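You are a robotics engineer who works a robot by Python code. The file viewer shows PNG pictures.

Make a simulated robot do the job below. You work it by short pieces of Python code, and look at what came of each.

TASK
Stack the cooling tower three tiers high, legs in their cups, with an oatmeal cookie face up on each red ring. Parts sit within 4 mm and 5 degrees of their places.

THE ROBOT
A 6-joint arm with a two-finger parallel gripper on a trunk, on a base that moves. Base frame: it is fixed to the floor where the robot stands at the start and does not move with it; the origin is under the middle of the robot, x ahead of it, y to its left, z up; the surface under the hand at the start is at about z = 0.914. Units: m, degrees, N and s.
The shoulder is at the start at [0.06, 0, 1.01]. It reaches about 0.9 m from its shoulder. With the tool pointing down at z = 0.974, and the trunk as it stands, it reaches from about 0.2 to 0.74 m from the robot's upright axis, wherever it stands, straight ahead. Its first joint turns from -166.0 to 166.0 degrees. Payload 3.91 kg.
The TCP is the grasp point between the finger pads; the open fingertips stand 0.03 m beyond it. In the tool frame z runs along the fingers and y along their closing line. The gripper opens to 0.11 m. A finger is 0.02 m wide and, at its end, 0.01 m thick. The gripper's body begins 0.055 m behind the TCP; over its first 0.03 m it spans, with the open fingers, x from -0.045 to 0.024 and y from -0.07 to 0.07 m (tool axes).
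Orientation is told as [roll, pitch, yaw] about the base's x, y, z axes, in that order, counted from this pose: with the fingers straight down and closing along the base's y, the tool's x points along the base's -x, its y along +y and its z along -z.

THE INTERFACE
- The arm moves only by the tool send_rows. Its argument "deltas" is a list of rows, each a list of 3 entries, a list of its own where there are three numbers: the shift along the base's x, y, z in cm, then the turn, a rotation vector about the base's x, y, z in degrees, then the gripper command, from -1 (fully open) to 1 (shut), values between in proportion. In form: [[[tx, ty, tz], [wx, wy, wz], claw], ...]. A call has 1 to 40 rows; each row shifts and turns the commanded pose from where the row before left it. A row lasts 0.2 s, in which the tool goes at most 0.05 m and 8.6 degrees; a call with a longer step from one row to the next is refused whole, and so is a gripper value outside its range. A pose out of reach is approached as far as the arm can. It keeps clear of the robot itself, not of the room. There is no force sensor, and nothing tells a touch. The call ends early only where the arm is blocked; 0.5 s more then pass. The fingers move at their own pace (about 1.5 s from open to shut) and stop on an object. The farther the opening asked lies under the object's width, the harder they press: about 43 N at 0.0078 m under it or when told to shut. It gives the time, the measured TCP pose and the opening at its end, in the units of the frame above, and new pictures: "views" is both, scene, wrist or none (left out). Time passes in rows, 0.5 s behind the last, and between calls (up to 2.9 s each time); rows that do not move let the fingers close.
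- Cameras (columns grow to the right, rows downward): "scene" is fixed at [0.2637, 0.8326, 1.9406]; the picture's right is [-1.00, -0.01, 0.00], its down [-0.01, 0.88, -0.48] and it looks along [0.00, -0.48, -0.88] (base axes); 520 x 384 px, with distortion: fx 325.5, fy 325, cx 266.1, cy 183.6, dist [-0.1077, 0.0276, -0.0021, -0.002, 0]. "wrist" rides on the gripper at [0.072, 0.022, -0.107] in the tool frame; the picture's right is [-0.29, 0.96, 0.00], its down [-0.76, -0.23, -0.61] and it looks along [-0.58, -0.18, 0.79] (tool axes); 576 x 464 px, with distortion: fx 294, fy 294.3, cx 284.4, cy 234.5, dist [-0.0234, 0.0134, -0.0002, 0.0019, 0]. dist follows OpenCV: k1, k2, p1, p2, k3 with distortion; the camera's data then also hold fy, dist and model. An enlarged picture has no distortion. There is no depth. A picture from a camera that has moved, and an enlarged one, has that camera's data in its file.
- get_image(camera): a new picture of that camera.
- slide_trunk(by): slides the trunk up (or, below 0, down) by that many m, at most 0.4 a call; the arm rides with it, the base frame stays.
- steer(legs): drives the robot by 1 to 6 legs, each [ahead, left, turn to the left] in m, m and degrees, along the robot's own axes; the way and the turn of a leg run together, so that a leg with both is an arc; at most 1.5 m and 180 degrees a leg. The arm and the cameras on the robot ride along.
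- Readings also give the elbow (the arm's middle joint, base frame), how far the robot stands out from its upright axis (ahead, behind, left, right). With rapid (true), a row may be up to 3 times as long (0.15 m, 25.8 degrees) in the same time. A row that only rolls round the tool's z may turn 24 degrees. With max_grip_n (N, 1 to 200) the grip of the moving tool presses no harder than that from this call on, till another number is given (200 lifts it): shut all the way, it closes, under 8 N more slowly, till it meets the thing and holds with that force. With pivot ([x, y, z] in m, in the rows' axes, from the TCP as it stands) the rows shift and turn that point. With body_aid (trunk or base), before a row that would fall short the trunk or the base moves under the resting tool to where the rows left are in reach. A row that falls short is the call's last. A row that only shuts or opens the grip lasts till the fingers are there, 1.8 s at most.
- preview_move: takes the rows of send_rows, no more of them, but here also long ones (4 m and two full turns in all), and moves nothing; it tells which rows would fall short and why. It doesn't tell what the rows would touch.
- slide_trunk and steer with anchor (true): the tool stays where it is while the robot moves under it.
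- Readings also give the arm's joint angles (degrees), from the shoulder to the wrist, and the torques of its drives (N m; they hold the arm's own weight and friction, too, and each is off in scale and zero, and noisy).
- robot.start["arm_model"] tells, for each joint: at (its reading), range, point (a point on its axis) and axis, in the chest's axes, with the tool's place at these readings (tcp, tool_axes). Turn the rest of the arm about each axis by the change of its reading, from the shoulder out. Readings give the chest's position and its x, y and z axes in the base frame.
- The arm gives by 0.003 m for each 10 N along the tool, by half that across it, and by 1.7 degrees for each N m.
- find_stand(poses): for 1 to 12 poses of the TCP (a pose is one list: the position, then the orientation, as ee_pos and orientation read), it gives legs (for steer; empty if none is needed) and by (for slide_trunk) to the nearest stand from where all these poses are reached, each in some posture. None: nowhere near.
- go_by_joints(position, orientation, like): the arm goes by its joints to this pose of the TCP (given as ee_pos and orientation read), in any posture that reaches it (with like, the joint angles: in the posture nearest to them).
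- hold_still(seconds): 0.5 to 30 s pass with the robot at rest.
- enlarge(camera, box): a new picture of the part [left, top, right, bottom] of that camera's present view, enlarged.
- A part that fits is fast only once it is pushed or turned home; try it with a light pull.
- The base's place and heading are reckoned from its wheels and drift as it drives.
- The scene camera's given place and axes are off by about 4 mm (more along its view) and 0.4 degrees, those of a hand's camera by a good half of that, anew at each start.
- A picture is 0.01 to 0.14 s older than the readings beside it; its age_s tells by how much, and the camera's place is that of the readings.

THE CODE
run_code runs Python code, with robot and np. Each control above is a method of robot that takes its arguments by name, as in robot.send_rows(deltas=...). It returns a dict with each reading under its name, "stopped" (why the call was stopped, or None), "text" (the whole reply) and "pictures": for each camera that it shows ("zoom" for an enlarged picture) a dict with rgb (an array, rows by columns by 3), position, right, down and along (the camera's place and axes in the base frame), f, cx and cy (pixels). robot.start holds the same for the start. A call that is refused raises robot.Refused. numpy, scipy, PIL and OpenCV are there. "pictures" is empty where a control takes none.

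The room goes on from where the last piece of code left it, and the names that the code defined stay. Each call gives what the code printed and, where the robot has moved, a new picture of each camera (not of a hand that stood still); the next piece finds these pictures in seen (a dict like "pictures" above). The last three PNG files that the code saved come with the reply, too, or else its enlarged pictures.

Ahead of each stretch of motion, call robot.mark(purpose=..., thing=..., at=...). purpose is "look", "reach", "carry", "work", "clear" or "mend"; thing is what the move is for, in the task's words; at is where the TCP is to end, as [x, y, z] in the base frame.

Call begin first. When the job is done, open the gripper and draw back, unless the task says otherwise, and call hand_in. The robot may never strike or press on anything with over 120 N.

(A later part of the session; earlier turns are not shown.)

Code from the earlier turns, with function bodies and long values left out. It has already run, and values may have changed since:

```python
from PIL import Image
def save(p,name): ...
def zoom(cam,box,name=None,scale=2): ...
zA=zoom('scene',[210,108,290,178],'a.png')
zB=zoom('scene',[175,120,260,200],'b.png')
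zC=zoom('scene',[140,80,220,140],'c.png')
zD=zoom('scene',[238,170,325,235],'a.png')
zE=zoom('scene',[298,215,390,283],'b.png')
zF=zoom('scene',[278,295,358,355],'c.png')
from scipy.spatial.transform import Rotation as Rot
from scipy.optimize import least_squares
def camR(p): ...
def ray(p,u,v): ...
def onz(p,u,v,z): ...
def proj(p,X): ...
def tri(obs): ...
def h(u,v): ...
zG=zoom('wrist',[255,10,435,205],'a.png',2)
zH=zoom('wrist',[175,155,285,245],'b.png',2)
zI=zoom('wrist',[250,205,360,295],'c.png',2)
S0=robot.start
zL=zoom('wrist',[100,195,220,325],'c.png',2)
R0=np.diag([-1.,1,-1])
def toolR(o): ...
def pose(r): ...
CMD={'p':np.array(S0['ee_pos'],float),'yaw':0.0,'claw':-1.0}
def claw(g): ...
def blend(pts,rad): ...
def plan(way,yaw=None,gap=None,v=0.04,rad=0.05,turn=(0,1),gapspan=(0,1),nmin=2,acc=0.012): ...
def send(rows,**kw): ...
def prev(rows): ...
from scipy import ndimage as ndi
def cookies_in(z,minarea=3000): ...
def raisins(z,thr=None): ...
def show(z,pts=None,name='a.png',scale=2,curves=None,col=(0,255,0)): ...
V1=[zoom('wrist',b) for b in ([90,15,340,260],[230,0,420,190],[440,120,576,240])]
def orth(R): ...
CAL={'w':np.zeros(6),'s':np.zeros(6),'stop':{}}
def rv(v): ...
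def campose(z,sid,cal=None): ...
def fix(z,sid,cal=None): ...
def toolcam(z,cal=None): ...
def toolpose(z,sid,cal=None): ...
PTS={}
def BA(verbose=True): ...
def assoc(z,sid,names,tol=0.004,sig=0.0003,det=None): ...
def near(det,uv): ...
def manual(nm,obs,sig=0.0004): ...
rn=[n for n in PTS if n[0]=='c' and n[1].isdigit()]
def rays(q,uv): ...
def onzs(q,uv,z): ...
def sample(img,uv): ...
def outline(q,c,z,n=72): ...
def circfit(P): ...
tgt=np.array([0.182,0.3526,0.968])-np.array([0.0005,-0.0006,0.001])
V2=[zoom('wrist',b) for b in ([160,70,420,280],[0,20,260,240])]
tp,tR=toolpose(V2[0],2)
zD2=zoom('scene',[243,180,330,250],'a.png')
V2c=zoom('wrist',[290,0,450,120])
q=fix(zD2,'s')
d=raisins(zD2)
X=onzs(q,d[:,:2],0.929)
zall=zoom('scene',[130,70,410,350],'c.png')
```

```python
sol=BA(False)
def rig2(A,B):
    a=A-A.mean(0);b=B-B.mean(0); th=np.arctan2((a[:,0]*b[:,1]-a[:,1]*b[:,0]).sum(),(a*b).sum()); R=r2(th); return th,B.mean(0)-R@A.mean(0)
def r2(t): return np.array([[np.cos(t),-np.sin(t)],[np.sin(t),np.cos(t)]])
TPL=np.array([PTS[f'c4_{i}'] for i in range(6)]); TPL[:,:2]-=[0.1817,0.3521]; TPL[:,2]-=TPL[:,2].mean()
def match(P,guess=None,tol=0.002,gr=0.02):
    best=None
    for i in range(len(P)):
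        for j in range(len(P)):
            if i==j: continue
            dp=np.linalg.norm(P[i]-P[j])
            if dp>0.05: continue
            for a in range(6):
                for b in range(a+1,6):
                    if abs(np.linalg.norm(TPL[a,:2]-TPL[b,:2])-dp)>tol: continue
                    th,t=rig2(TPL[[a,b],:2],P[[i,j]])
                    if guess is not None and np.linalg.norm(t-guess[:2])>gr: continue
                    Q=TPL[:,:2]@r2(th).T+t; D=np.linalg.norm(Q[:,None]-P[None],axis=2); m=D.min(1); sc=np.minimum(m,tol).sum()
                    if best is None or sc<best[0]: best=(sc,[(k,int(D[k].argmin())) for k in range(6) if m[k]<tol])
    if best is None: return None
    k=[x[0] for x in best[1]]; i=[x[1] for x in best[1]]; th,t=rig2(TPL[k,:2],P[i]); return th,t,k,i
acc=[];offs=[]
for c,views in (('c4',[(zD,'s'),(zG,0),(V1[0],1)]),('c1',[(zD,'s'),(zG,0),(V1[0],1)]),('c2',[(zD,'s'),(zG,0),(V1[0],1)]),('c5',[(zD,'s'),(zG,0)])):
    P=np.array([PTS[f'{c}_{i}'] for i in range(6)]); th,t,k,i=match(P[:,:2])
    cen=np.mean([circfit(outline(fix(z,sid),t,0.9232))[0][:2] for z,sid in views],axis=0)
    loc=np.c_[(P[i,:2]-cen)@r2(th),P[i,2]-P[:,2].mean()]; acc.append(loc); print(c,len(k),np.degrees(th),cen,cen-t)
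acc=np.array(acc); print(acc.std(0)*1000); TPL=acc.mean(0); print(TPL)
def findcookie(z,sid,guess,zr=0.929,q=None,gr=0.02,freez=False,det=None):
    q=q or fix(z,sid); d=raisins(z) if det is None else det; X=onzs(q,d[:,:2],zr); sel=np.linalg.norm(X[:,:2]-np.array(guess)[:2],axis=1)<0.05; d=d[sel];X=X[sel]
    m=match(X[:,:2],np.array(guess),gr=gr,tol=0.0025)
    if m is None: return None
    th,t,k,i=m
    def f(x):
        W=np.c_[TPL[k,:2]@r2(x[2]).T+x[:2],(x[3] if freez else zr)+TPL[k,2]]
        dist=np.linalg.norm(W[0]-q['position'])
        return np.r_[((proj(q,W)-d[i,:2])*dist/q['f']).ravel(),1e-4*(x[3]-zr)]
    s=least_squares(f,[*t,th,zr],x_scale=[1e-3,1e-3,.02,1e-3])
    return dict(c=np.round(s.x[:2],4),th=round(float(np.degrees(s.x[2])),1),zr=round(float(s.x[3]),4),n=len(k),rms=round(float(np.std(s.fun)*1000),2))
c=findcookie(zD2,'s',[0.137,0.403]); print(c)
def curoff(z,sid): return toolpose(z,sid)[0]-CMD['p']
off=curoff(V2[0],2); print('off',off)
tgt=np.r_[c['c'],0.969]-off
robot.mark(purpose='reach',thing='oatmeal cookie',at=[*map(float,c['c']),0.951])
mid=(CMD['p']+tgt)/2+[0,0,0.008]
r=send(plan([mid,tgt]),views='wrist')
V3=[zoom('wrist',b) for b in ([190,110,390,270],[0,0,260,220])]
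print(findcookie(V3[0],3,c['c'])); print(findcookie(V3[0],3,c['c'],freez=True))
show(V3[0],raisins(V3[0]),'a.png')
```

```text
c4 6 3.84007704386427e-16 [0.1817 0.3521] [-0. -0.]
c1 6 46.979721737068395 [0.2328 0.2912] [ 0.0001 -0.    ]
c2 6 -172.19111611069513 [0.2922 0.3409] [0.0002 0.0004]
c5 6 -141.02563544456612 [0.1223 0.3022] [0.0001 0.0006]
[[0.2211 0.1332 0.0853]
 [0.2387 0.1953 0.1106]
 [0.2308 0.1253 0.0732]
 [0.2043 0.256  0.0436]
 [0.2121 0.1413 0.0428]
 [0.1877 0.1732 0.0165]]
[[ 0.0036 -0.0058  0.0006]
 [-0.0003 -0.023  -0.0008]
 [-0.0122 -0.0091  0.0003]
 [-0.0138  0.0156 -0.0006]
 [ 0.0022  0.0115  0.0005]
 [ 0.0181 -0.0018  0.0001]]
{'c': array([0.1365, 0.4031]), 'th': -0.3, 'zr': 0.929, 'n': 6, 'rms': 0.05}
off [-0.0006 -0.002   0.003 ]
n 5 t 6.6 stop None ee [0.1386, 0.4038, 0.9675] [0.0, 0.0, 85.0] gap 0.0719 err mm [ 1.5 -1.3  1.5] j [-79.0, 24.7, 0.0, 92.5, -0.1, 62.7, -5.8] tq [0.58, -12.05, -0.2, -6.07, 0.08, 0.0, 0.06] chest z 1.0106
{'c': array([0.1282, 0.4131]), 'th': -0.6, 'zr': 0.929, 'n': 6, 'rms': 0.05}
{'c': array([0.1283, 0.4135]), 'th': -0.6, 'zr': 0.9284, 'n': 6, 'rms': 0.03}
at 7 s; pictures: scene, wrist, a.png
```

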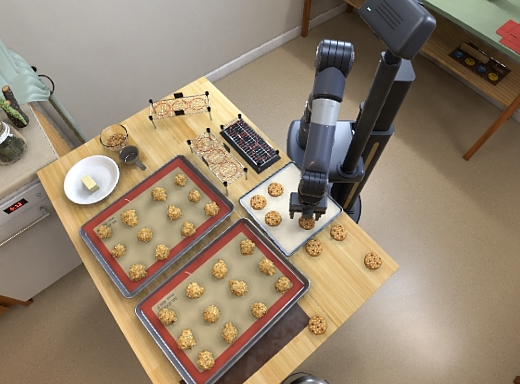

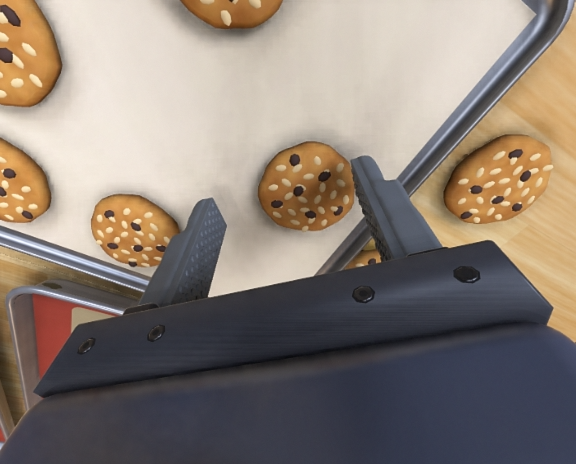

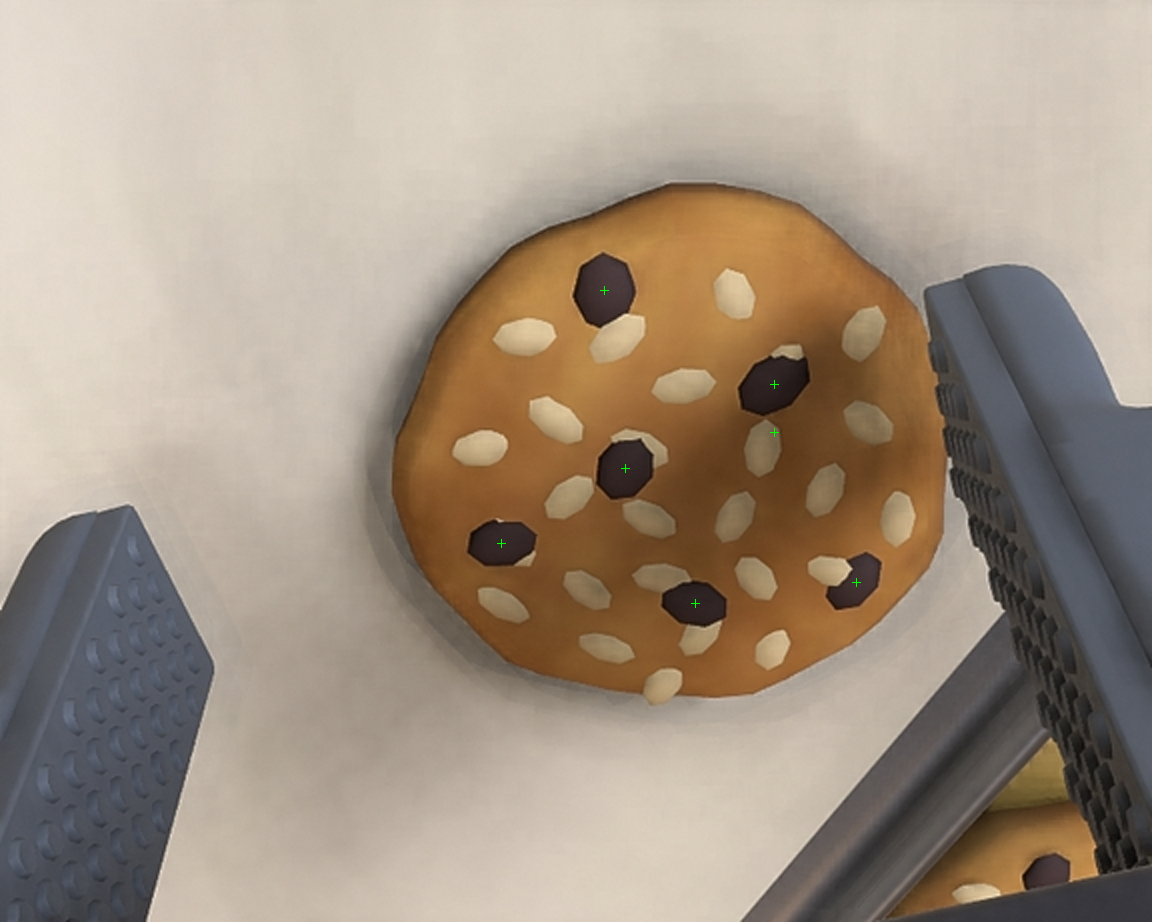

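```python
V3b=zoom('wrist',[190,110,390,270]); print(findcookie(V3b,3,[0.128,0.413],freez=True))
V3c=zoom('wrist',[290,0,576,290],'a.png')
V3d=zoom('wrist',[430,110,576,240])
q=fix(zD2,'s')
for uv in [(25,230),(497,768),(585,768),(1039,388)]: print(onzs(q,[h(*uv)],0.920))
q=fix(zall,'s')
for uv in [(443,355),(566,490),(701,379)]: print(onzs(q,[h(*uv)],0.920))
print(toolpose(V3b,3)[0],curoff(V3b,3))
qE=fix(zE,'s')
for g in ([0.025,0.45],[0.108,0.505],[-0.08,0.55]): print(findcookie(zE,'s',g,zr=0.925))
print(findcookie(V3d,3,[0.025,0.45],zr=0.925,freez=True))
print(findcookie(zF,'s',[0.11,0.74],zr=0.925))
```

```text
{'c': array([0.1283, 0.4135]), 'th': -0.6, 'zr': 0.9283, 'n': 6, 'rms': 0.03}
[[0.3511 0.3355 0.92  ]]
[[0.2045 0.5106 0.92  ]]
[[0.1786 0.5104 0.92  ]]
[[0.0331 0.3882 0.92  ]]
[[0.3498 0.336  0.92  ]]
[[0.1925 0.5173 0.92  ]]
[[0.0128 0.3686 0.92  ]]
[0.1385 0.4028 0.9675] [ 0.0014 -0.0023  0.0014]
{'c': array([0.0233, 0.4503]), 'th': 123.0, 'zr': 0.925, 'n': 6, 'rms': 0.09}
{'c': array([0.1084, 0.5024]), 'th': -10.8, 'zr': 0.925, 'n': 6, 'rms': 0.07}
{'c': array([-0.0792,  0.5478]), 'th': -74.8, 'zr': 0.925, 'n': 6, 'rms': 0.04}
{'c': array([0.0238, 0.4511]), 'th': 123.2, 'zr': 0.9239, 'n': 6, 'rms': 0.09}
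{'c': array([0.1109, 0.7395]), 'th': 138.4, 'zr': 0.925, 'n': 6, 'rms': 0.07}
at 7 s; pictures: a.png
```

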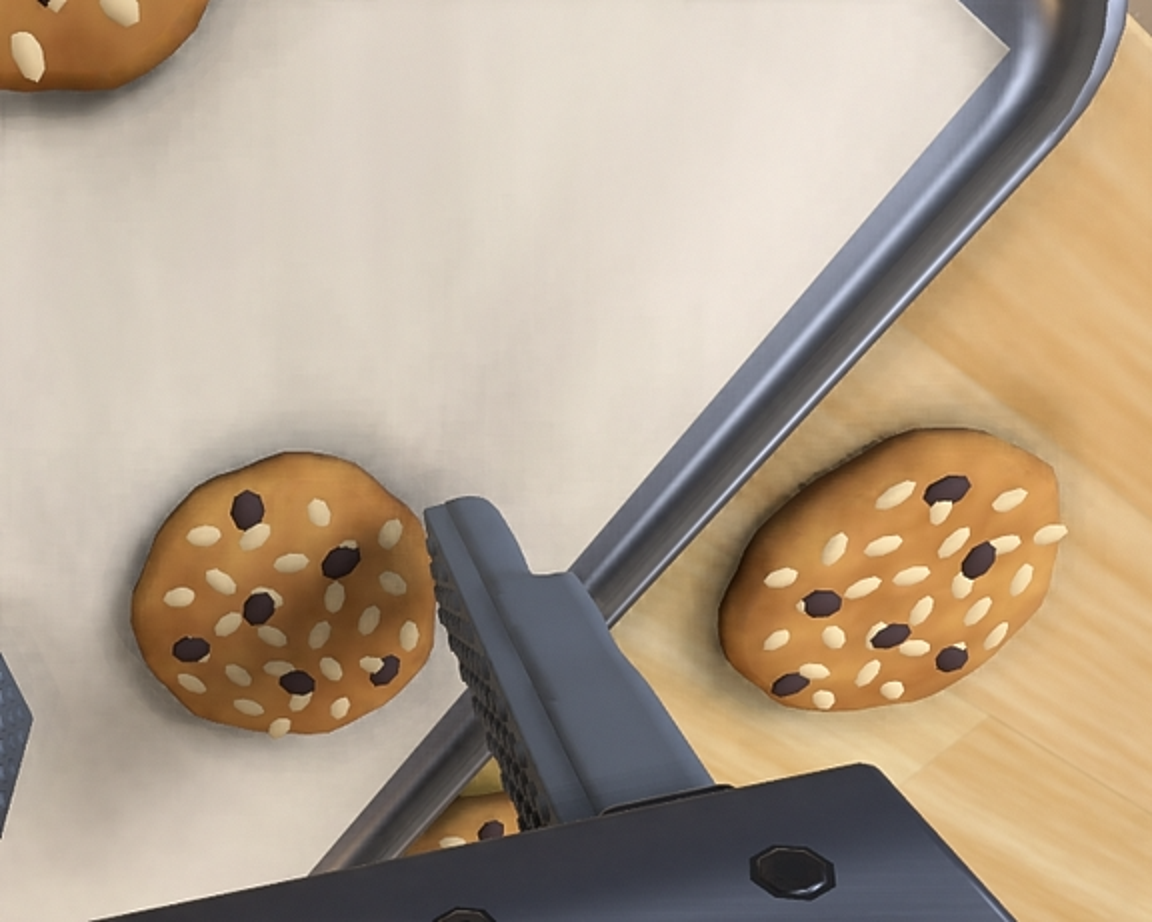

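```python
off=curoff(V3b,3)
g=np.array([0.1283,0.4135,0.9284+0.0222])-off
r=send(plan([g+[0,0,0.013],g],yaw=103,rad=0.008,acc=0.006,turn=(0,0.9)),views='wrist')
def incam(z,guess=(0,0),zr=0.022,gr=0.02):
    # cookie in a frame that is the tool frame turned half a turn about y (z up)
    q=toolcam(z); F=R0
    q.update(position=F@q['position'],right=F@q['right'],down=F@q['down'],along=F@q['along'])
    return findcookie(z,None,guess,zr=-zr,q=q,freez=True,gr=gr)
V4=zoom('wrist',[180,100,400,280],'a.png')
print(incam(V4), findcookie(V4,4,[0.128,0.413],freez=True), toolpose(V4,4)[0])
zs=zoom('scene',[280,195,340,240],'b.png')
```

```text
n 4 t 7.8 stop None ee [0.1273, 0.4125, 0.9493] [-0.2, 0.3, 103.0] gap 0.0719 err mm [ 0.4 -3.3  0.1] j [-80.8, 27.3, 0.0, 92.2, -0.2, 60.7, -22.1] tq [0.3, -12.27, -0.34, -6.22, -0.03, 0.11, 0.07] chest z 1.0106
{'c': array([ 0.0011, -0.0012]), 'th': -103.8, 'zr': -0.0214, 'n': 6, 'rms': 0.03} {'c': array([0.1285, 0.4149]), 'th': -0.7, 'zr': 0.9292, 'n': 6, 'rms': 0.04} [0.1275 0.4135 0.9508]
at 8 s; pictures: scene, wrist, a.png, b.png
```

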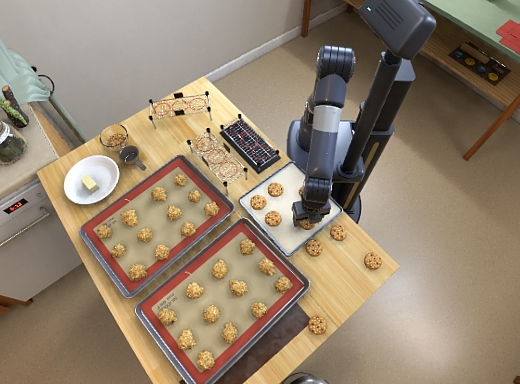

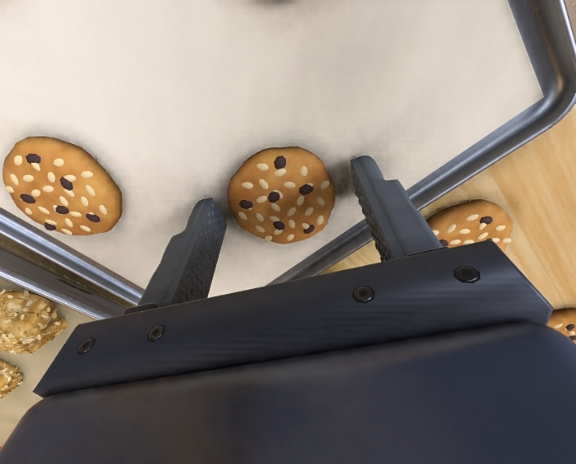

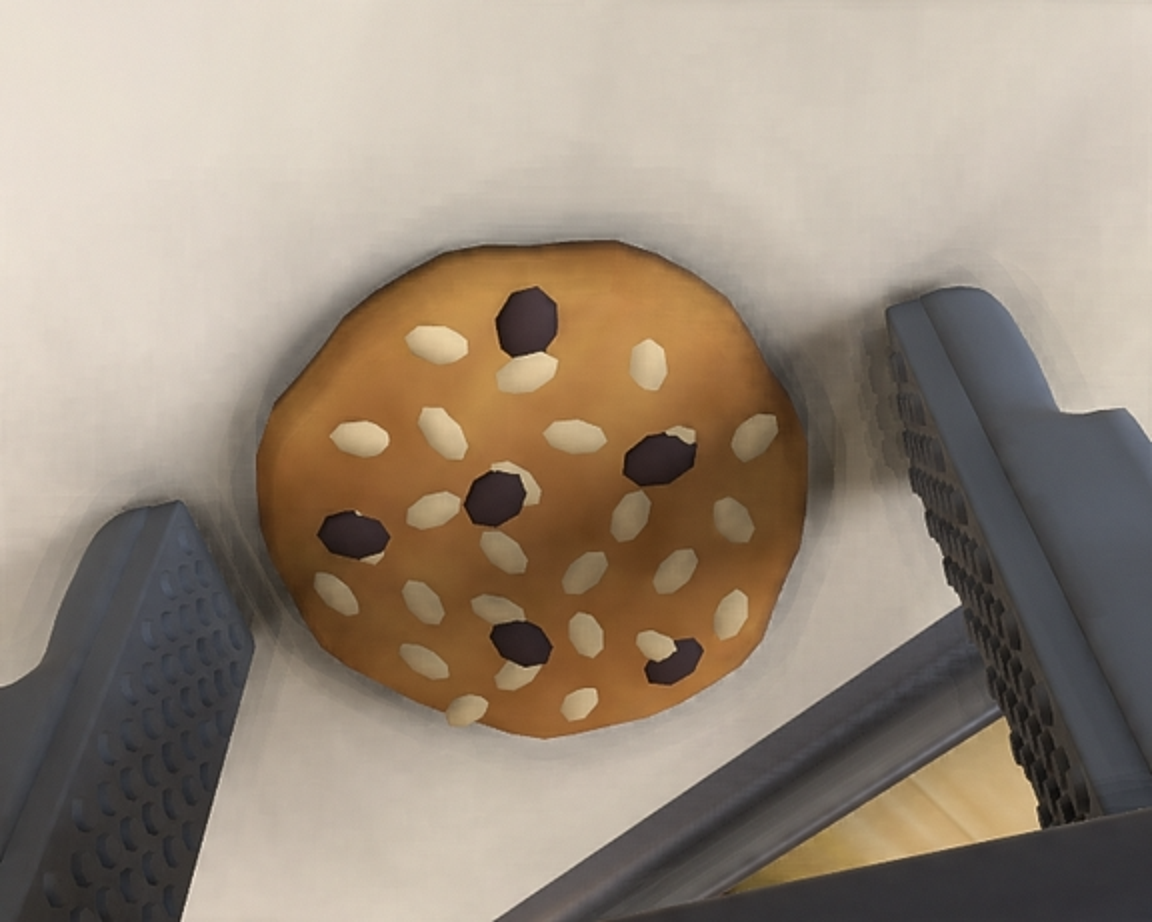

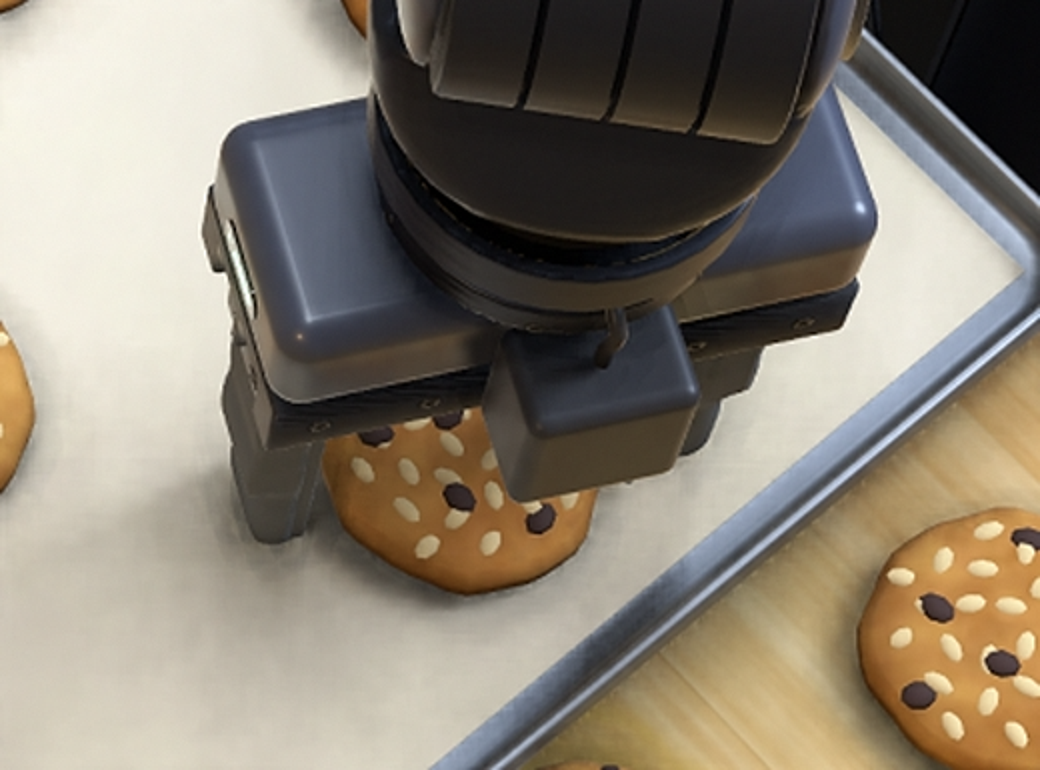

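```python
def redness(z):
    im=z['rgb'].astype(float); R,G,B=im[...,0],im[...,1],im[...,2]
    return (R-1.0*G-0.9*np.abs(G-B)-0.0)/(R+40)
def ringpts(q,cen,zz,R=0.030,n=90,win=0.005,thr=0.25):
    red=redness(q); rr=np.linspace(R-win,R+win,81); out=[]
    for t in np.linspace(0,2*np.pi,n,endpoint=False):
        X=np.c_[cen[0]+rr*np.cos(t),cen[1]+rr*np.sin(t),np.full(len(rr),zz)]; uv=proj(q,X); s=sample(red,uv)
        if np.isnan(s).any() or s.max()<thr: continue
        m=s>max(0.5*s.max(),thr*0.6); lab,k=ndi.label(m)
        if k!=1 or m[0] or m[-1]: continue
        wd=m.sum()*(rr[1]-rr[0])
        if wd<0.001 or wd>0.004: continue
        out.append(uv[m].mean(0))
    return np.array(out).reshape(-1,2)
RK={'sp':0.066,'R':0.030}
def ringcen(x,sp=None):
    sp=sp or RK['sp']; return [np.array([x[0]+k*sp*np.cos(x[2]),x[1]+k*sp*np.sin(x[2])]) for k in (-1,0,1)]
def fitrack(qs,x0,free=('z',),which=(0,1,2),wins=(0.006,0.003,0.003),verbose=True):
    x=np.r_[x0,RK['sp'],RK['R']]
    for win in wins:
        data=[(q,k,ringpts(q,ringcen(x,x[4])[k],x[3],x[5],win=win)) for q in qs for k in which]; data=[d for d in data if len(d[2])>5]
        def f(y):
            res=[np.linalg.norm(onzs(q,uv,y[3])[:,:2]-ringcen(y,y[4])[k],axis=1)-y[5] for q,k,uv in data]
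            pri=[(y[3]-x0[3])*(1e-3 if 'z' in free else 1e2),(y[4]-RK['sp'])*(1e-3 if 'sp' in free else 1e2),(y[5]-RK['R'])*(1e-3 if 'R' in free else 1e2),(y[2]-x0[2])*1e-4]
            return np.r_[np.concatenate(res),pri]
        s=least_squares(f,x,loss='soft_l1',f_scale=0.0003,x_scale=[1e-3,1e-3,.01,1e-3,1e-3,1e-3]); x=s.x
    if verbose: print('rack',np.round(x[:2],4),'ang %.2f z %.4f sp %.4f R %.4f rms %.2f'%(np.degrees(x[2]),x[3],x[4],x[5],np.std(s.fun)*1000),[(k,len(u)) for _,k,u in data])
    return x
qA,qB,qC=fix(zA,'s'),fix(zB,'s'),fix(zC,'s')
print([onzs(qA,[h(*uv)],0.947) for uv in ((388,234),(510,358),(638,488))])
print([onzs(qB,[h(*uv)],0.975) for uv in ((408,237),(514,355),(626,478))])
print([onzs(qC,[h(*uv)],0.975) for uv in ((300,375),(524,343),(746,315))])
a=onzs(qA,[h(510,358)],0.947)[0]; b=onzs(qB,[h(514,355)],0.975)[0]; c=onzs(qC,[h(524,343)],0.975)[0]
xA=fitrack([qA,fix(zH,0),fix(zL,0)],[a[0],a[1],np.radians(-49.6),0.947],free=('z','sp','R'))
RK['sp'],RK['R']=xA[4],xA[5]
xB=fitrack([qB,fix(zI,0)],[b[0],b[1],np.radians(-50),0.975],free=('z','sp','R'))
xC=fitrack([qC],[c[0],c[1],np.radians(11),xB[3]],free=('sp','R'))
```

```text
[array([[0.375 , 0.0415, 0.947 ]]), array([[0.3305, 0.0949, 0.947 ]]), array([[0.2858, 0.1486, 0.947 ]])]
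[array([[0.4859, 0.1345, 0.975 ]]), array([[0.4414, 0.1879, 0.975 ]]), array([[0.3965, 0.2411, 0.975 ]])]
[array([[ 0.675 , -0.0366,  0.975 ]]), array([[ 0.6066, -0.0502,  0.975 ]]), array([[ 0.5381, -0.0624,  0.975 ]])]
rack [0.3307 0.0957] ang -49.97 z 0.9483 sp 0.0696 R 0.0306 rms 0.30 [(0, 85), (1, 74), (2, 60), (0, 86), (1, 15), (0, 62), (1, 23), (2, 27)]
rack [0.4412 0.1882] ang -50.00 z 0.9757 sp 0.0695 R 0.0307 rms 0.16 [(0, 89), (1, 90), (2, 90), (0, 51)]
rack [ 0.6064 -0.049 ] ang 10.79 z 0.9757 sp 0.0696 R 0.0306 rms 0.10 [(0, 90), (1, 71), (2, 90)]
at 8 s; pictures: none, as the robot has not moved
```

```python
r=send([[[0,0,0],[0,0,0],1.0]],max_grip_n=8,views='wrist')
V5=zoom('wrist',[180,100,400,280],'a.png')
print(incam(V5))
```

```text
n 1 t 9.3 stop None ee [0.1272, 0.4131, 0.9504] [-0.3, 0.3, 103.0] gap 0.0551 err mm [ 0.3 -2.7  1.2] j [-80.9, 27.2, 0.0, 92.2, -0.3, 60.7, -22.0] tq [-0.04, -11.66, -0.4, -5.89, 0.0, 0.09, 0.11] chest z 1.0107
{'c': array([ 0.0011, -0.    ]), 'th': -103.8, 'zr': -0.0223, 'n': 6, 'rms': 0.03}
at 9 s; pictures: scene, wrist, a.png
```

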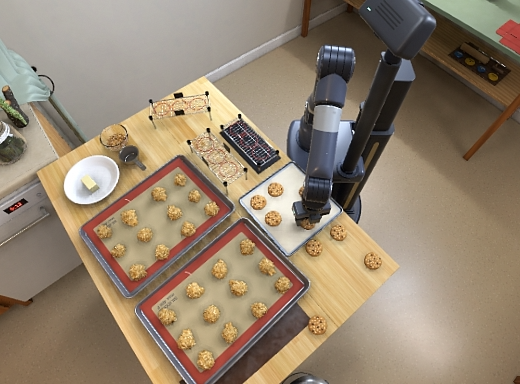

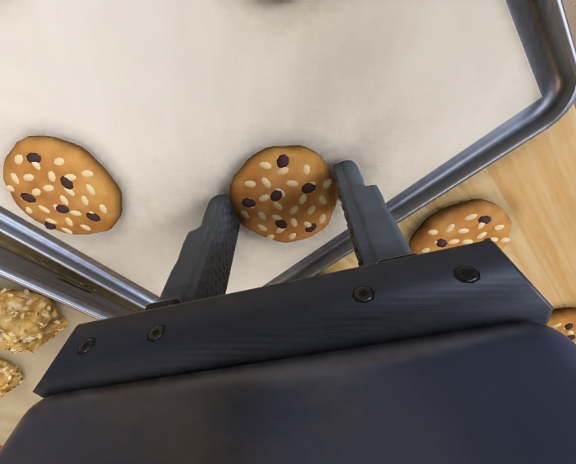

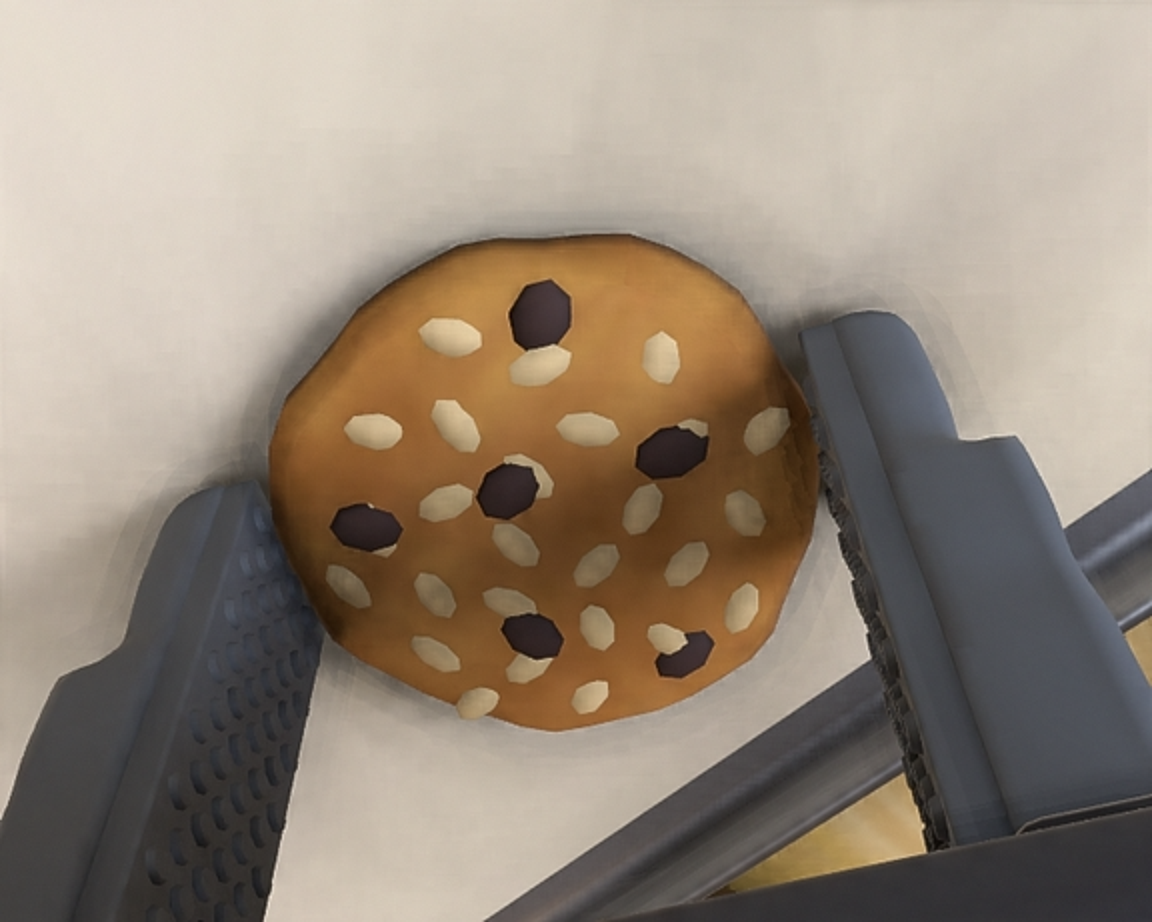

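```python
off=np.array([0.0005,-0.002,0.002])
cA=ringcen(xA)
def yawR(y): return r2(np.radians(y))
tg=np.r_[cA[1]-yawR(40)@[0.0011,0],0.996]-off
robot.mark(purpose='carry',thing='oatmeal cookie',at=[float(cA[1][0]),float(cA[1][1]),0.981])
p=CMD['p']
rows=plan([[p[0],p[1],1.025],[tg[0],tg[1],1.035],tg],yaw=40,rad=0.045,turn=(0.08,0.85))
r=send(rows,views='wrist')
V6=[zoom('wrist',[180,100,400,280]),zoom('wrist',[30,60,576,330],'a.png'),zoom('wrist',[30,140,240,320]),zoom('wrist',[350,60,576,260])]
print(incam(V6[0])); print(findcookie(V6[0],6,cA[1],zr=0.974,freez=True),toolpose(V6[0],6)[0],curoff(V6[0],6))
x=fitrack([fix(z,6) for z in V6[1:]],xA[:4],free=('z',))
zs=zoom('scene',[210,108,290,178],'b.png')
```

```text
n 15 t 13.3 stop None ee [0.3286, 0.0955, 0.9954] [-0.1, 0.0, 39.9] gap 0.0551 err mm [-0.7 -1.5  1.4] j [-19.7, 4.2, 0.0, 111.9, -0.2, 63.8, -20.1] tq [-0.17, -5.59, -0.28, -6.34, -0.04, -0.08, 0.17] chest z 1.0092
{'c': array([ 0.0011, -0.    ]), 'th': -103.8, 'zr': -0.0222, 'n': 6, 'rms': 0.05}
{'c': array([0.3292, 0.0962]), 'th': -63.8, 'zr': 0.9736, 'n': 6, 'rms': 0.04} [0.3283 0.0955 0.9959] [-0.001  -0.0014  0.0019]
rack [0.3295 0.0933] ang -49.92 z 0.9475 sp 0.0696 R 0.0306 rms 0.27 [(0, 52), (1, 46), (2, 29), (1, 13), (2, 58), (0, 75)]
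at 13 s; pictures: scene, wrist, a.png, b.png
```

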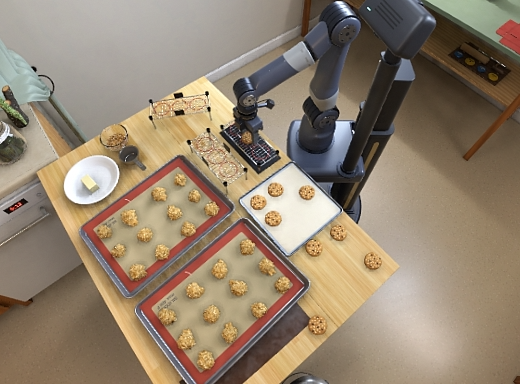

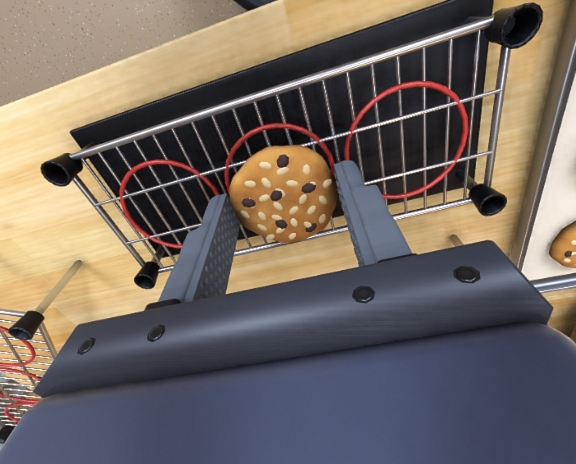

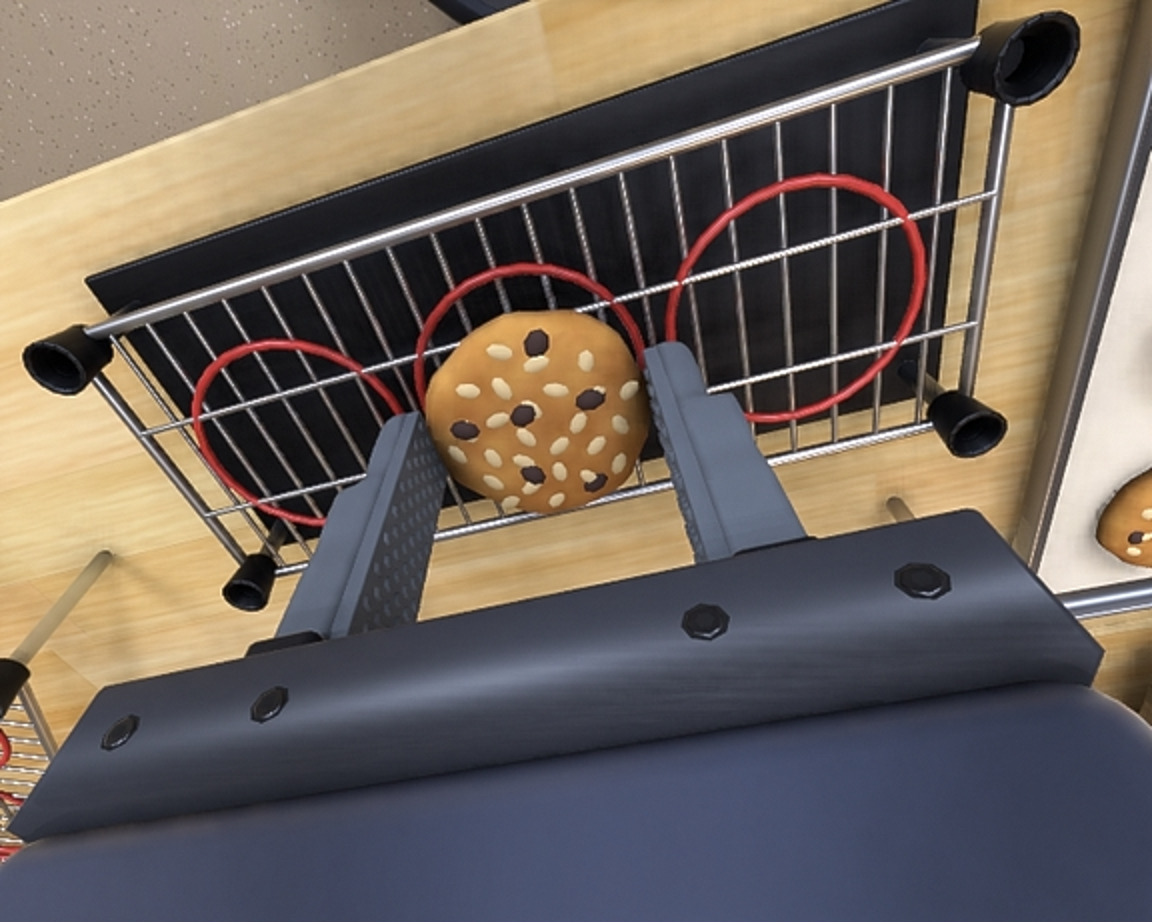

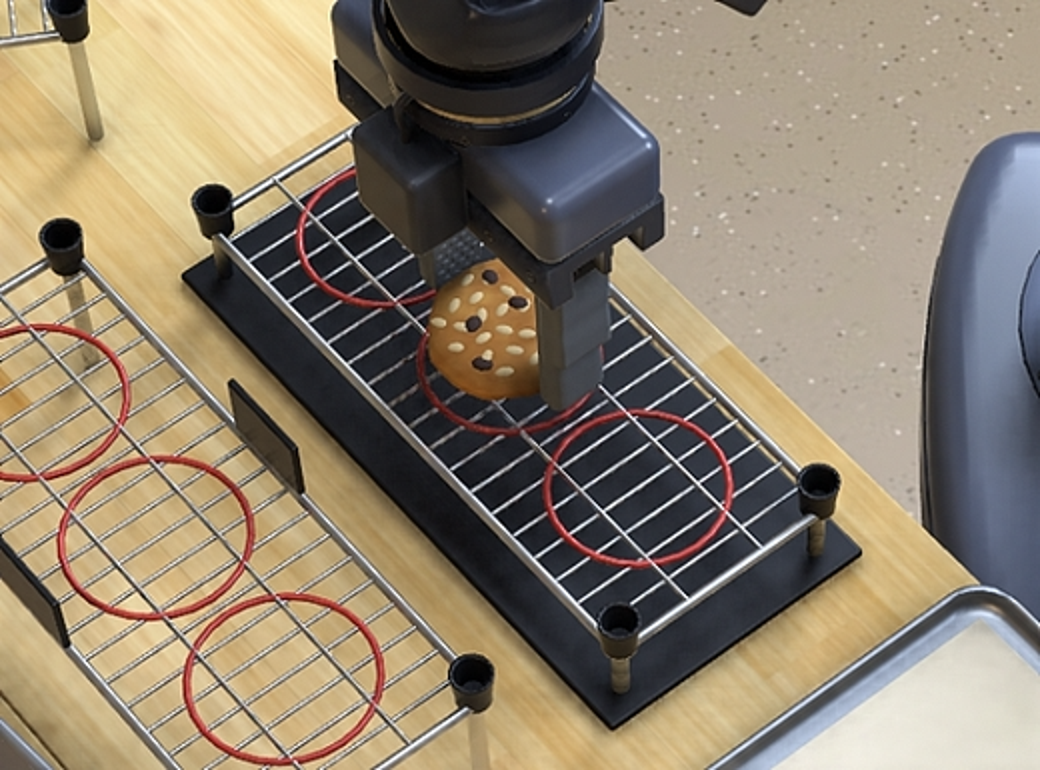

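```python
xA6=x
cupz=[zoom('wrist',b) for b in ([468,0,564,77],[440,160,536,237],[20,130,116,207],[100,235,196,312])]
def mosaic(zs,name,cols=2,pts=None,curves=None,scale=1):
    ims=[show(z,None if pts is None else pts[i],None,scale,None if curves is None else curves[i]) for i,z in enumerate(zs)]
    while len(ims)%cols: ims.append(np.zeros_like(ims[0]))
    Image.fromarray(np.vstack([np.hstack(ims[i:i+cols]) for i in range(0,len(ims),cols)])).save(name)
def bright(z,g=0.55):
    q=dict(z); q['rgb']=(255*(z['rgb']/255.)**g).astype(np.uint8); return q
def circ(c,r,z,n=48):
    t=np.linspace(0,2*np.pi,n); return np.c_[c[0]+r*np.cos(t),c[1]+r*np.sin(t),np.full(n,z)]
def loc2w(x,a,b): return np.array(x[:2])+r2(x[2])@[a,b]
for n in ('cupA_a','cupA_b'): print(r2(xA[2]).T@(PTS[n][:2]-xA[:2]),PTS[n][2]-xA[3])
print(r2(xB[2]).T@(PTS['cupB_b'][:2]-xB[:2]),PTS['cupB_b'][2]-xB[3])
cv=[]
for z in cupz:
    q=fix(z,6); cv.append([proj(q,circ(loc2w(xA6,sa*0.1125,sb*0.043),0.0075,xA6[3]+0.012)) for sa in (-1,1) for sb in (-1,1)])
mosaic([bright(z) for z in cupz],'a.png',curves=cv)
```

```text
[-0.1122  0.0428] 0.011695245386869169
[-0.1128 -0.0427] 0.011988142206494246
[-0.1126 -0.0428] 0.011943201543659687
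at 13 s; pictures: a.png
```

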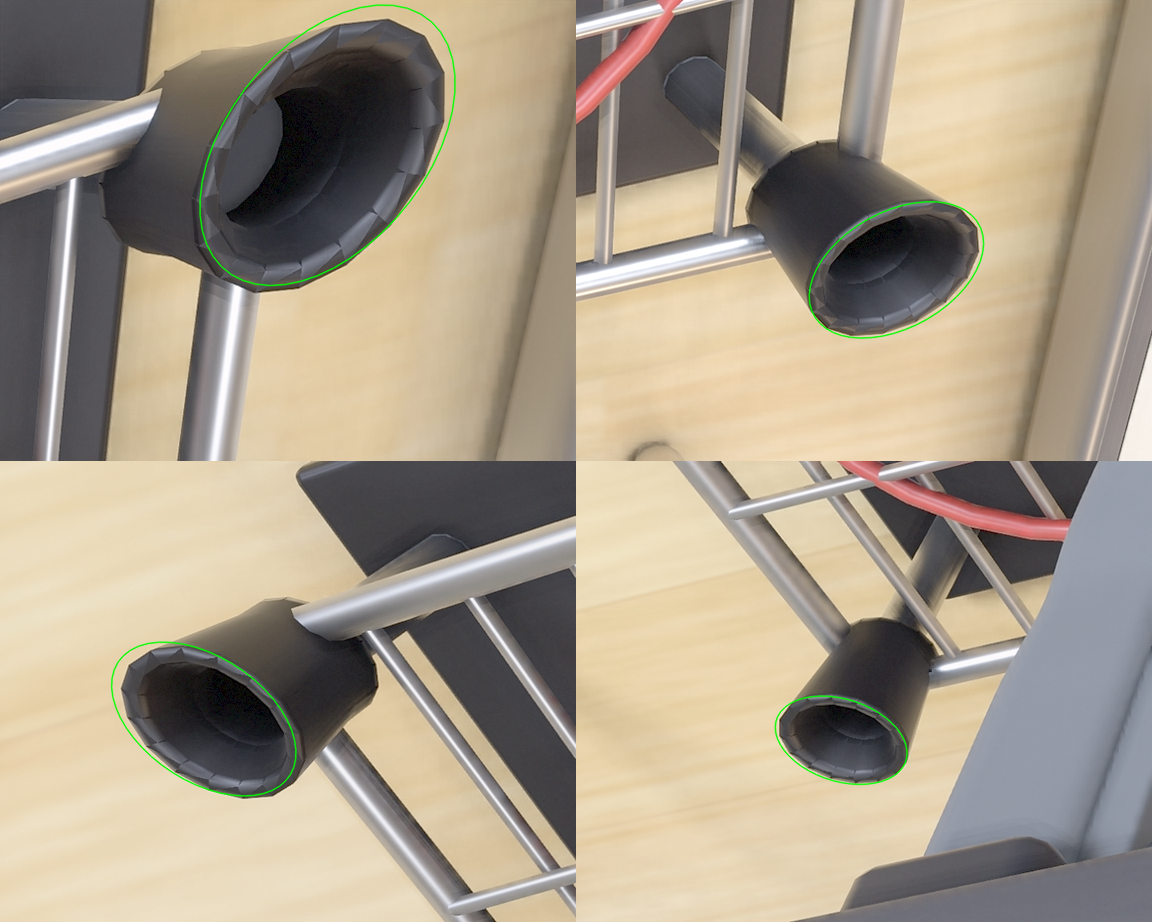

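```python
c=findcookie(V6[0],6,cA[1],zr=0.974,freez=True)
d=np.r_[ringcen(xA6)[1]-c['c'],xA6[3]+0.0108-c['zr']]; print(d)
g=CMD['p']+d
r=send(plan([g+[0,0,0.007],g],rad=0.005,acc=0.005),views='wrist')
SID=[7]
def look_place(xr,k,name='a.png',which=(0,1,2)):
    SID[0]+=1; sid=SID[0]
    zc=zoom('wrist',[180,100,400,280]); zw=zoom('wrist',[20,0,576,330])
    ic=incam(zc); tp=toolpose(zc,sid)[0]
    c=findcookie(zc,sid,tp[:2],zr=tp[2]+ic['zr'],freez=True)
    x=fitrack([fix(zw,sid),fix(zc,sid)],xr[:4],free=('z',),which=which)
    print('in hand',ic,'\nworld',c,'ring-cookie mm',np.round((ringcen(x)[k]-c['c'])*1000,1),'raisins over ring mm %.1f'%((c['zr']-x[3])*1000),'off',curoff(zc,sid))
    q=fix(zw,sid); show(zw,None,name,2,[proj(q,circ(cc,RK['R'],x[3])) for cc in ringcen(x)])
    return c,x,zc,sid
c,x,zc,sid=look_place(xA6,1)
```

```text
[ 0.0003 -0.0029 -0.0153]
n 4 t 14.4 stop None ee [0.3283, 0.0948, 0.9805] [-0.2, 0.0, 39.9] gap 0.0551 err mm [-1.3  0.7  1.8] j [-19.4, 5.7, 0.0, 113.4, -0.3, 60.8, -20.4] tq [0.22, -4.47, -0.32, -5.63, 0.15, -0.18, 0.07] chest z 1.0093
rack [0.3304 0.0942] ang -49.90 z 0.9479 sp 0.0696 R 0.0306 rms 0.27 [(0, 49), (1, 39), (2, 36), (0, 19), (1, 42), (2, 10)]
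in hand {'c': array([ 0.0012, -0.0001]), 'th': -103.8, 'zr': -0.0223, 'n': 6, 'rms': 0.04} 
world {'c': array([0.331 , 0.0954]), 'th': -63.7, 'zr': 0.9594, 'n': 6, 'rms': 0.04} ring-cookie mm [-0.6 -1.2] raisins over ring mm 11.5 off [0.0004 0.0007 0.003 ]
at 14 s; pictures: scene, wrist, a.png
```

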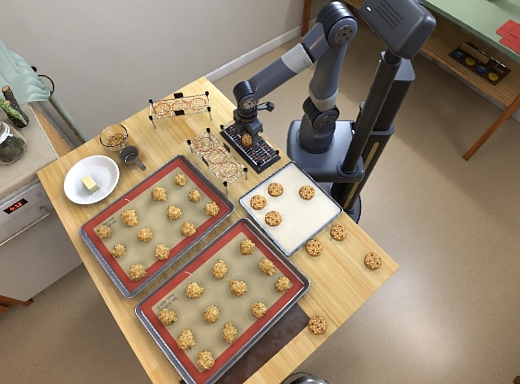

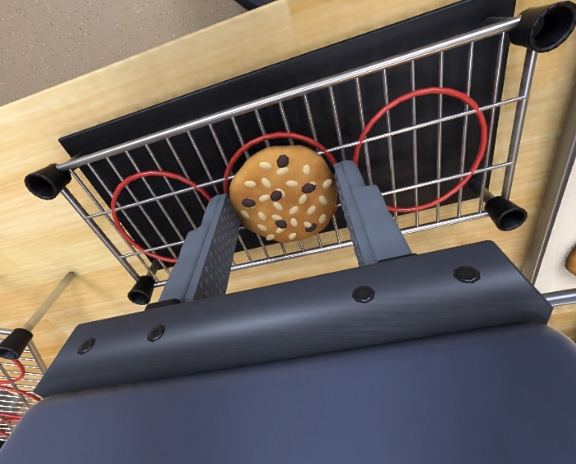

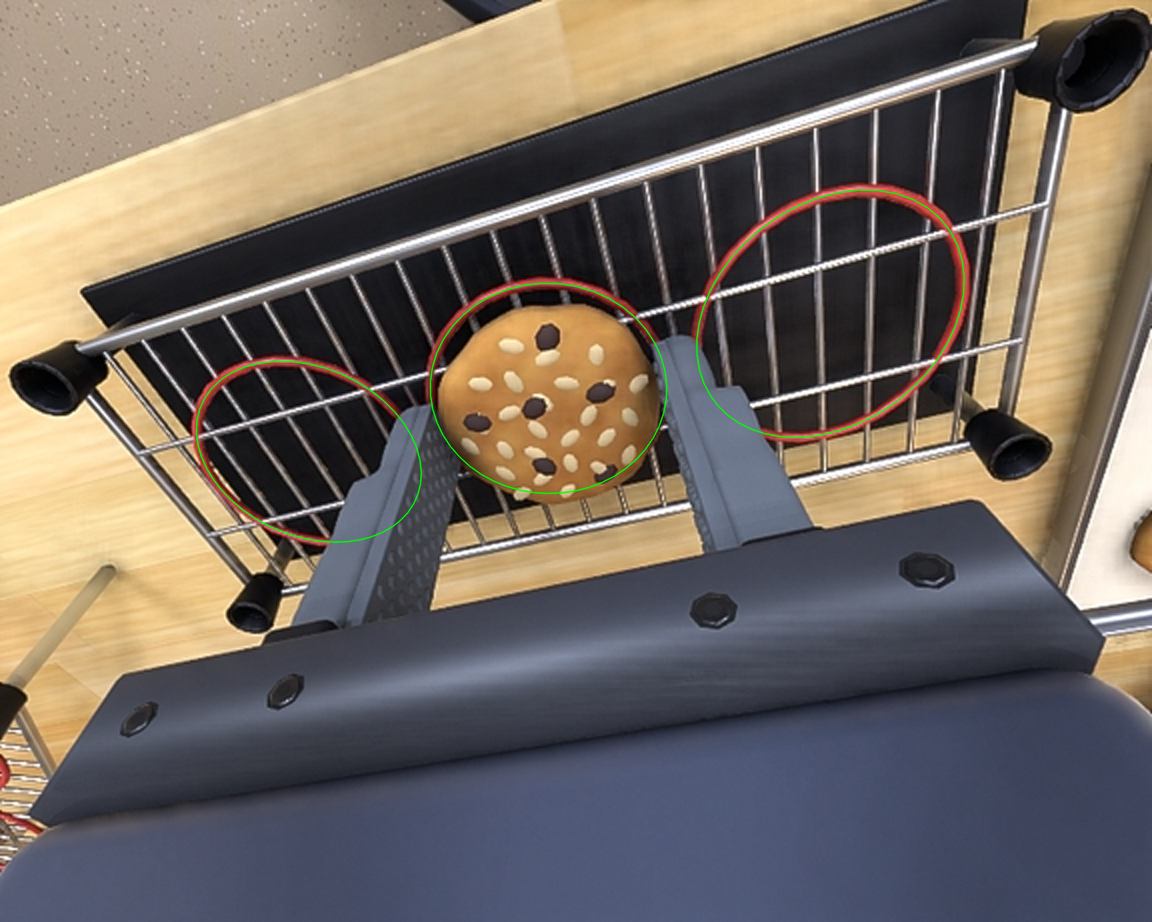

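```python
robot.mark(purpose='clear',thing='oatmeal cookie',at=[0.331,0.095,1.02])
r=send([[[0,0,0],[0,0,0],claw(0.072)]],views='wrist')
c,x,zc,sid=look_place(xA6,1)
zD3=zoom('scene',[238,170,325,235],'b.png')
CK={}
for n,g in (('c1',[0.233,0.291]),('c2',[0.292,0.341]),('c3',[0.24,0.40]),('c5',[0.122,0.302])):
    CK[n]=findcookie(zD3,'s',g); print(n,CK[n])
```

```text
n 1 t 15.0 stop None ee [0.3306, 0.0955, 0.9788] [-0.2, 0.0, 39.9] gap 0.0724 err mm [1.  1.4 0.1] j [-19.5, 5.9, 0.0, 113.4, -0.3, 60.6, -20.3] tq [0.11, -6.25, -0.09, -5.75, 0.0, 0.02, 0.1] chest z 1.0092
rack [0.3294 0.0934] ang -49.93 z 0.9475 sp 0.0696 R 0.0306 rms 0.28 [(0, 47), (1, 58), (2, 36), (0, 13), (1, 56), (2, 8)]
in hand {'c': array([ 0.0007, -0.0005]), 'th': -103.8, 'zr': -0.021, 'n': 6, 'rms': 0.04} 
world {'c': array([0.3301, 0.0948]), 'th': -63.8, 'zr': 0.9588, 'n': 6, 'rms': 0.03} ring-cookie mm [-0.7 -1.4] raisins over ring mm 11.3 off [-0.0004  0.0007  0.0011]
c1 {'c': array([0.2327, 0.2908]), 'th': 47.0, 'zr': 0.929, 'n': 6, 'rms': 0.04}
c2 {'c': array([0.2921, 0.3406]), 'th': -172.1, 'zr': 0.929, 'n': 6, 'rms': 0.06}
c3 {'c': array([0.241 , 0.4017]), 'th': 141.0, 'zr': 0.929, 'n': 6, 'rms': 0.05}
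c5 {'c': array([0.1221, 0.3019]), 'th': -141.1, 'zr': 0.929, 'n': 6, 'rms': 0.05}
at 15 s; pictures: scene, wrist, a.png, b.png
```

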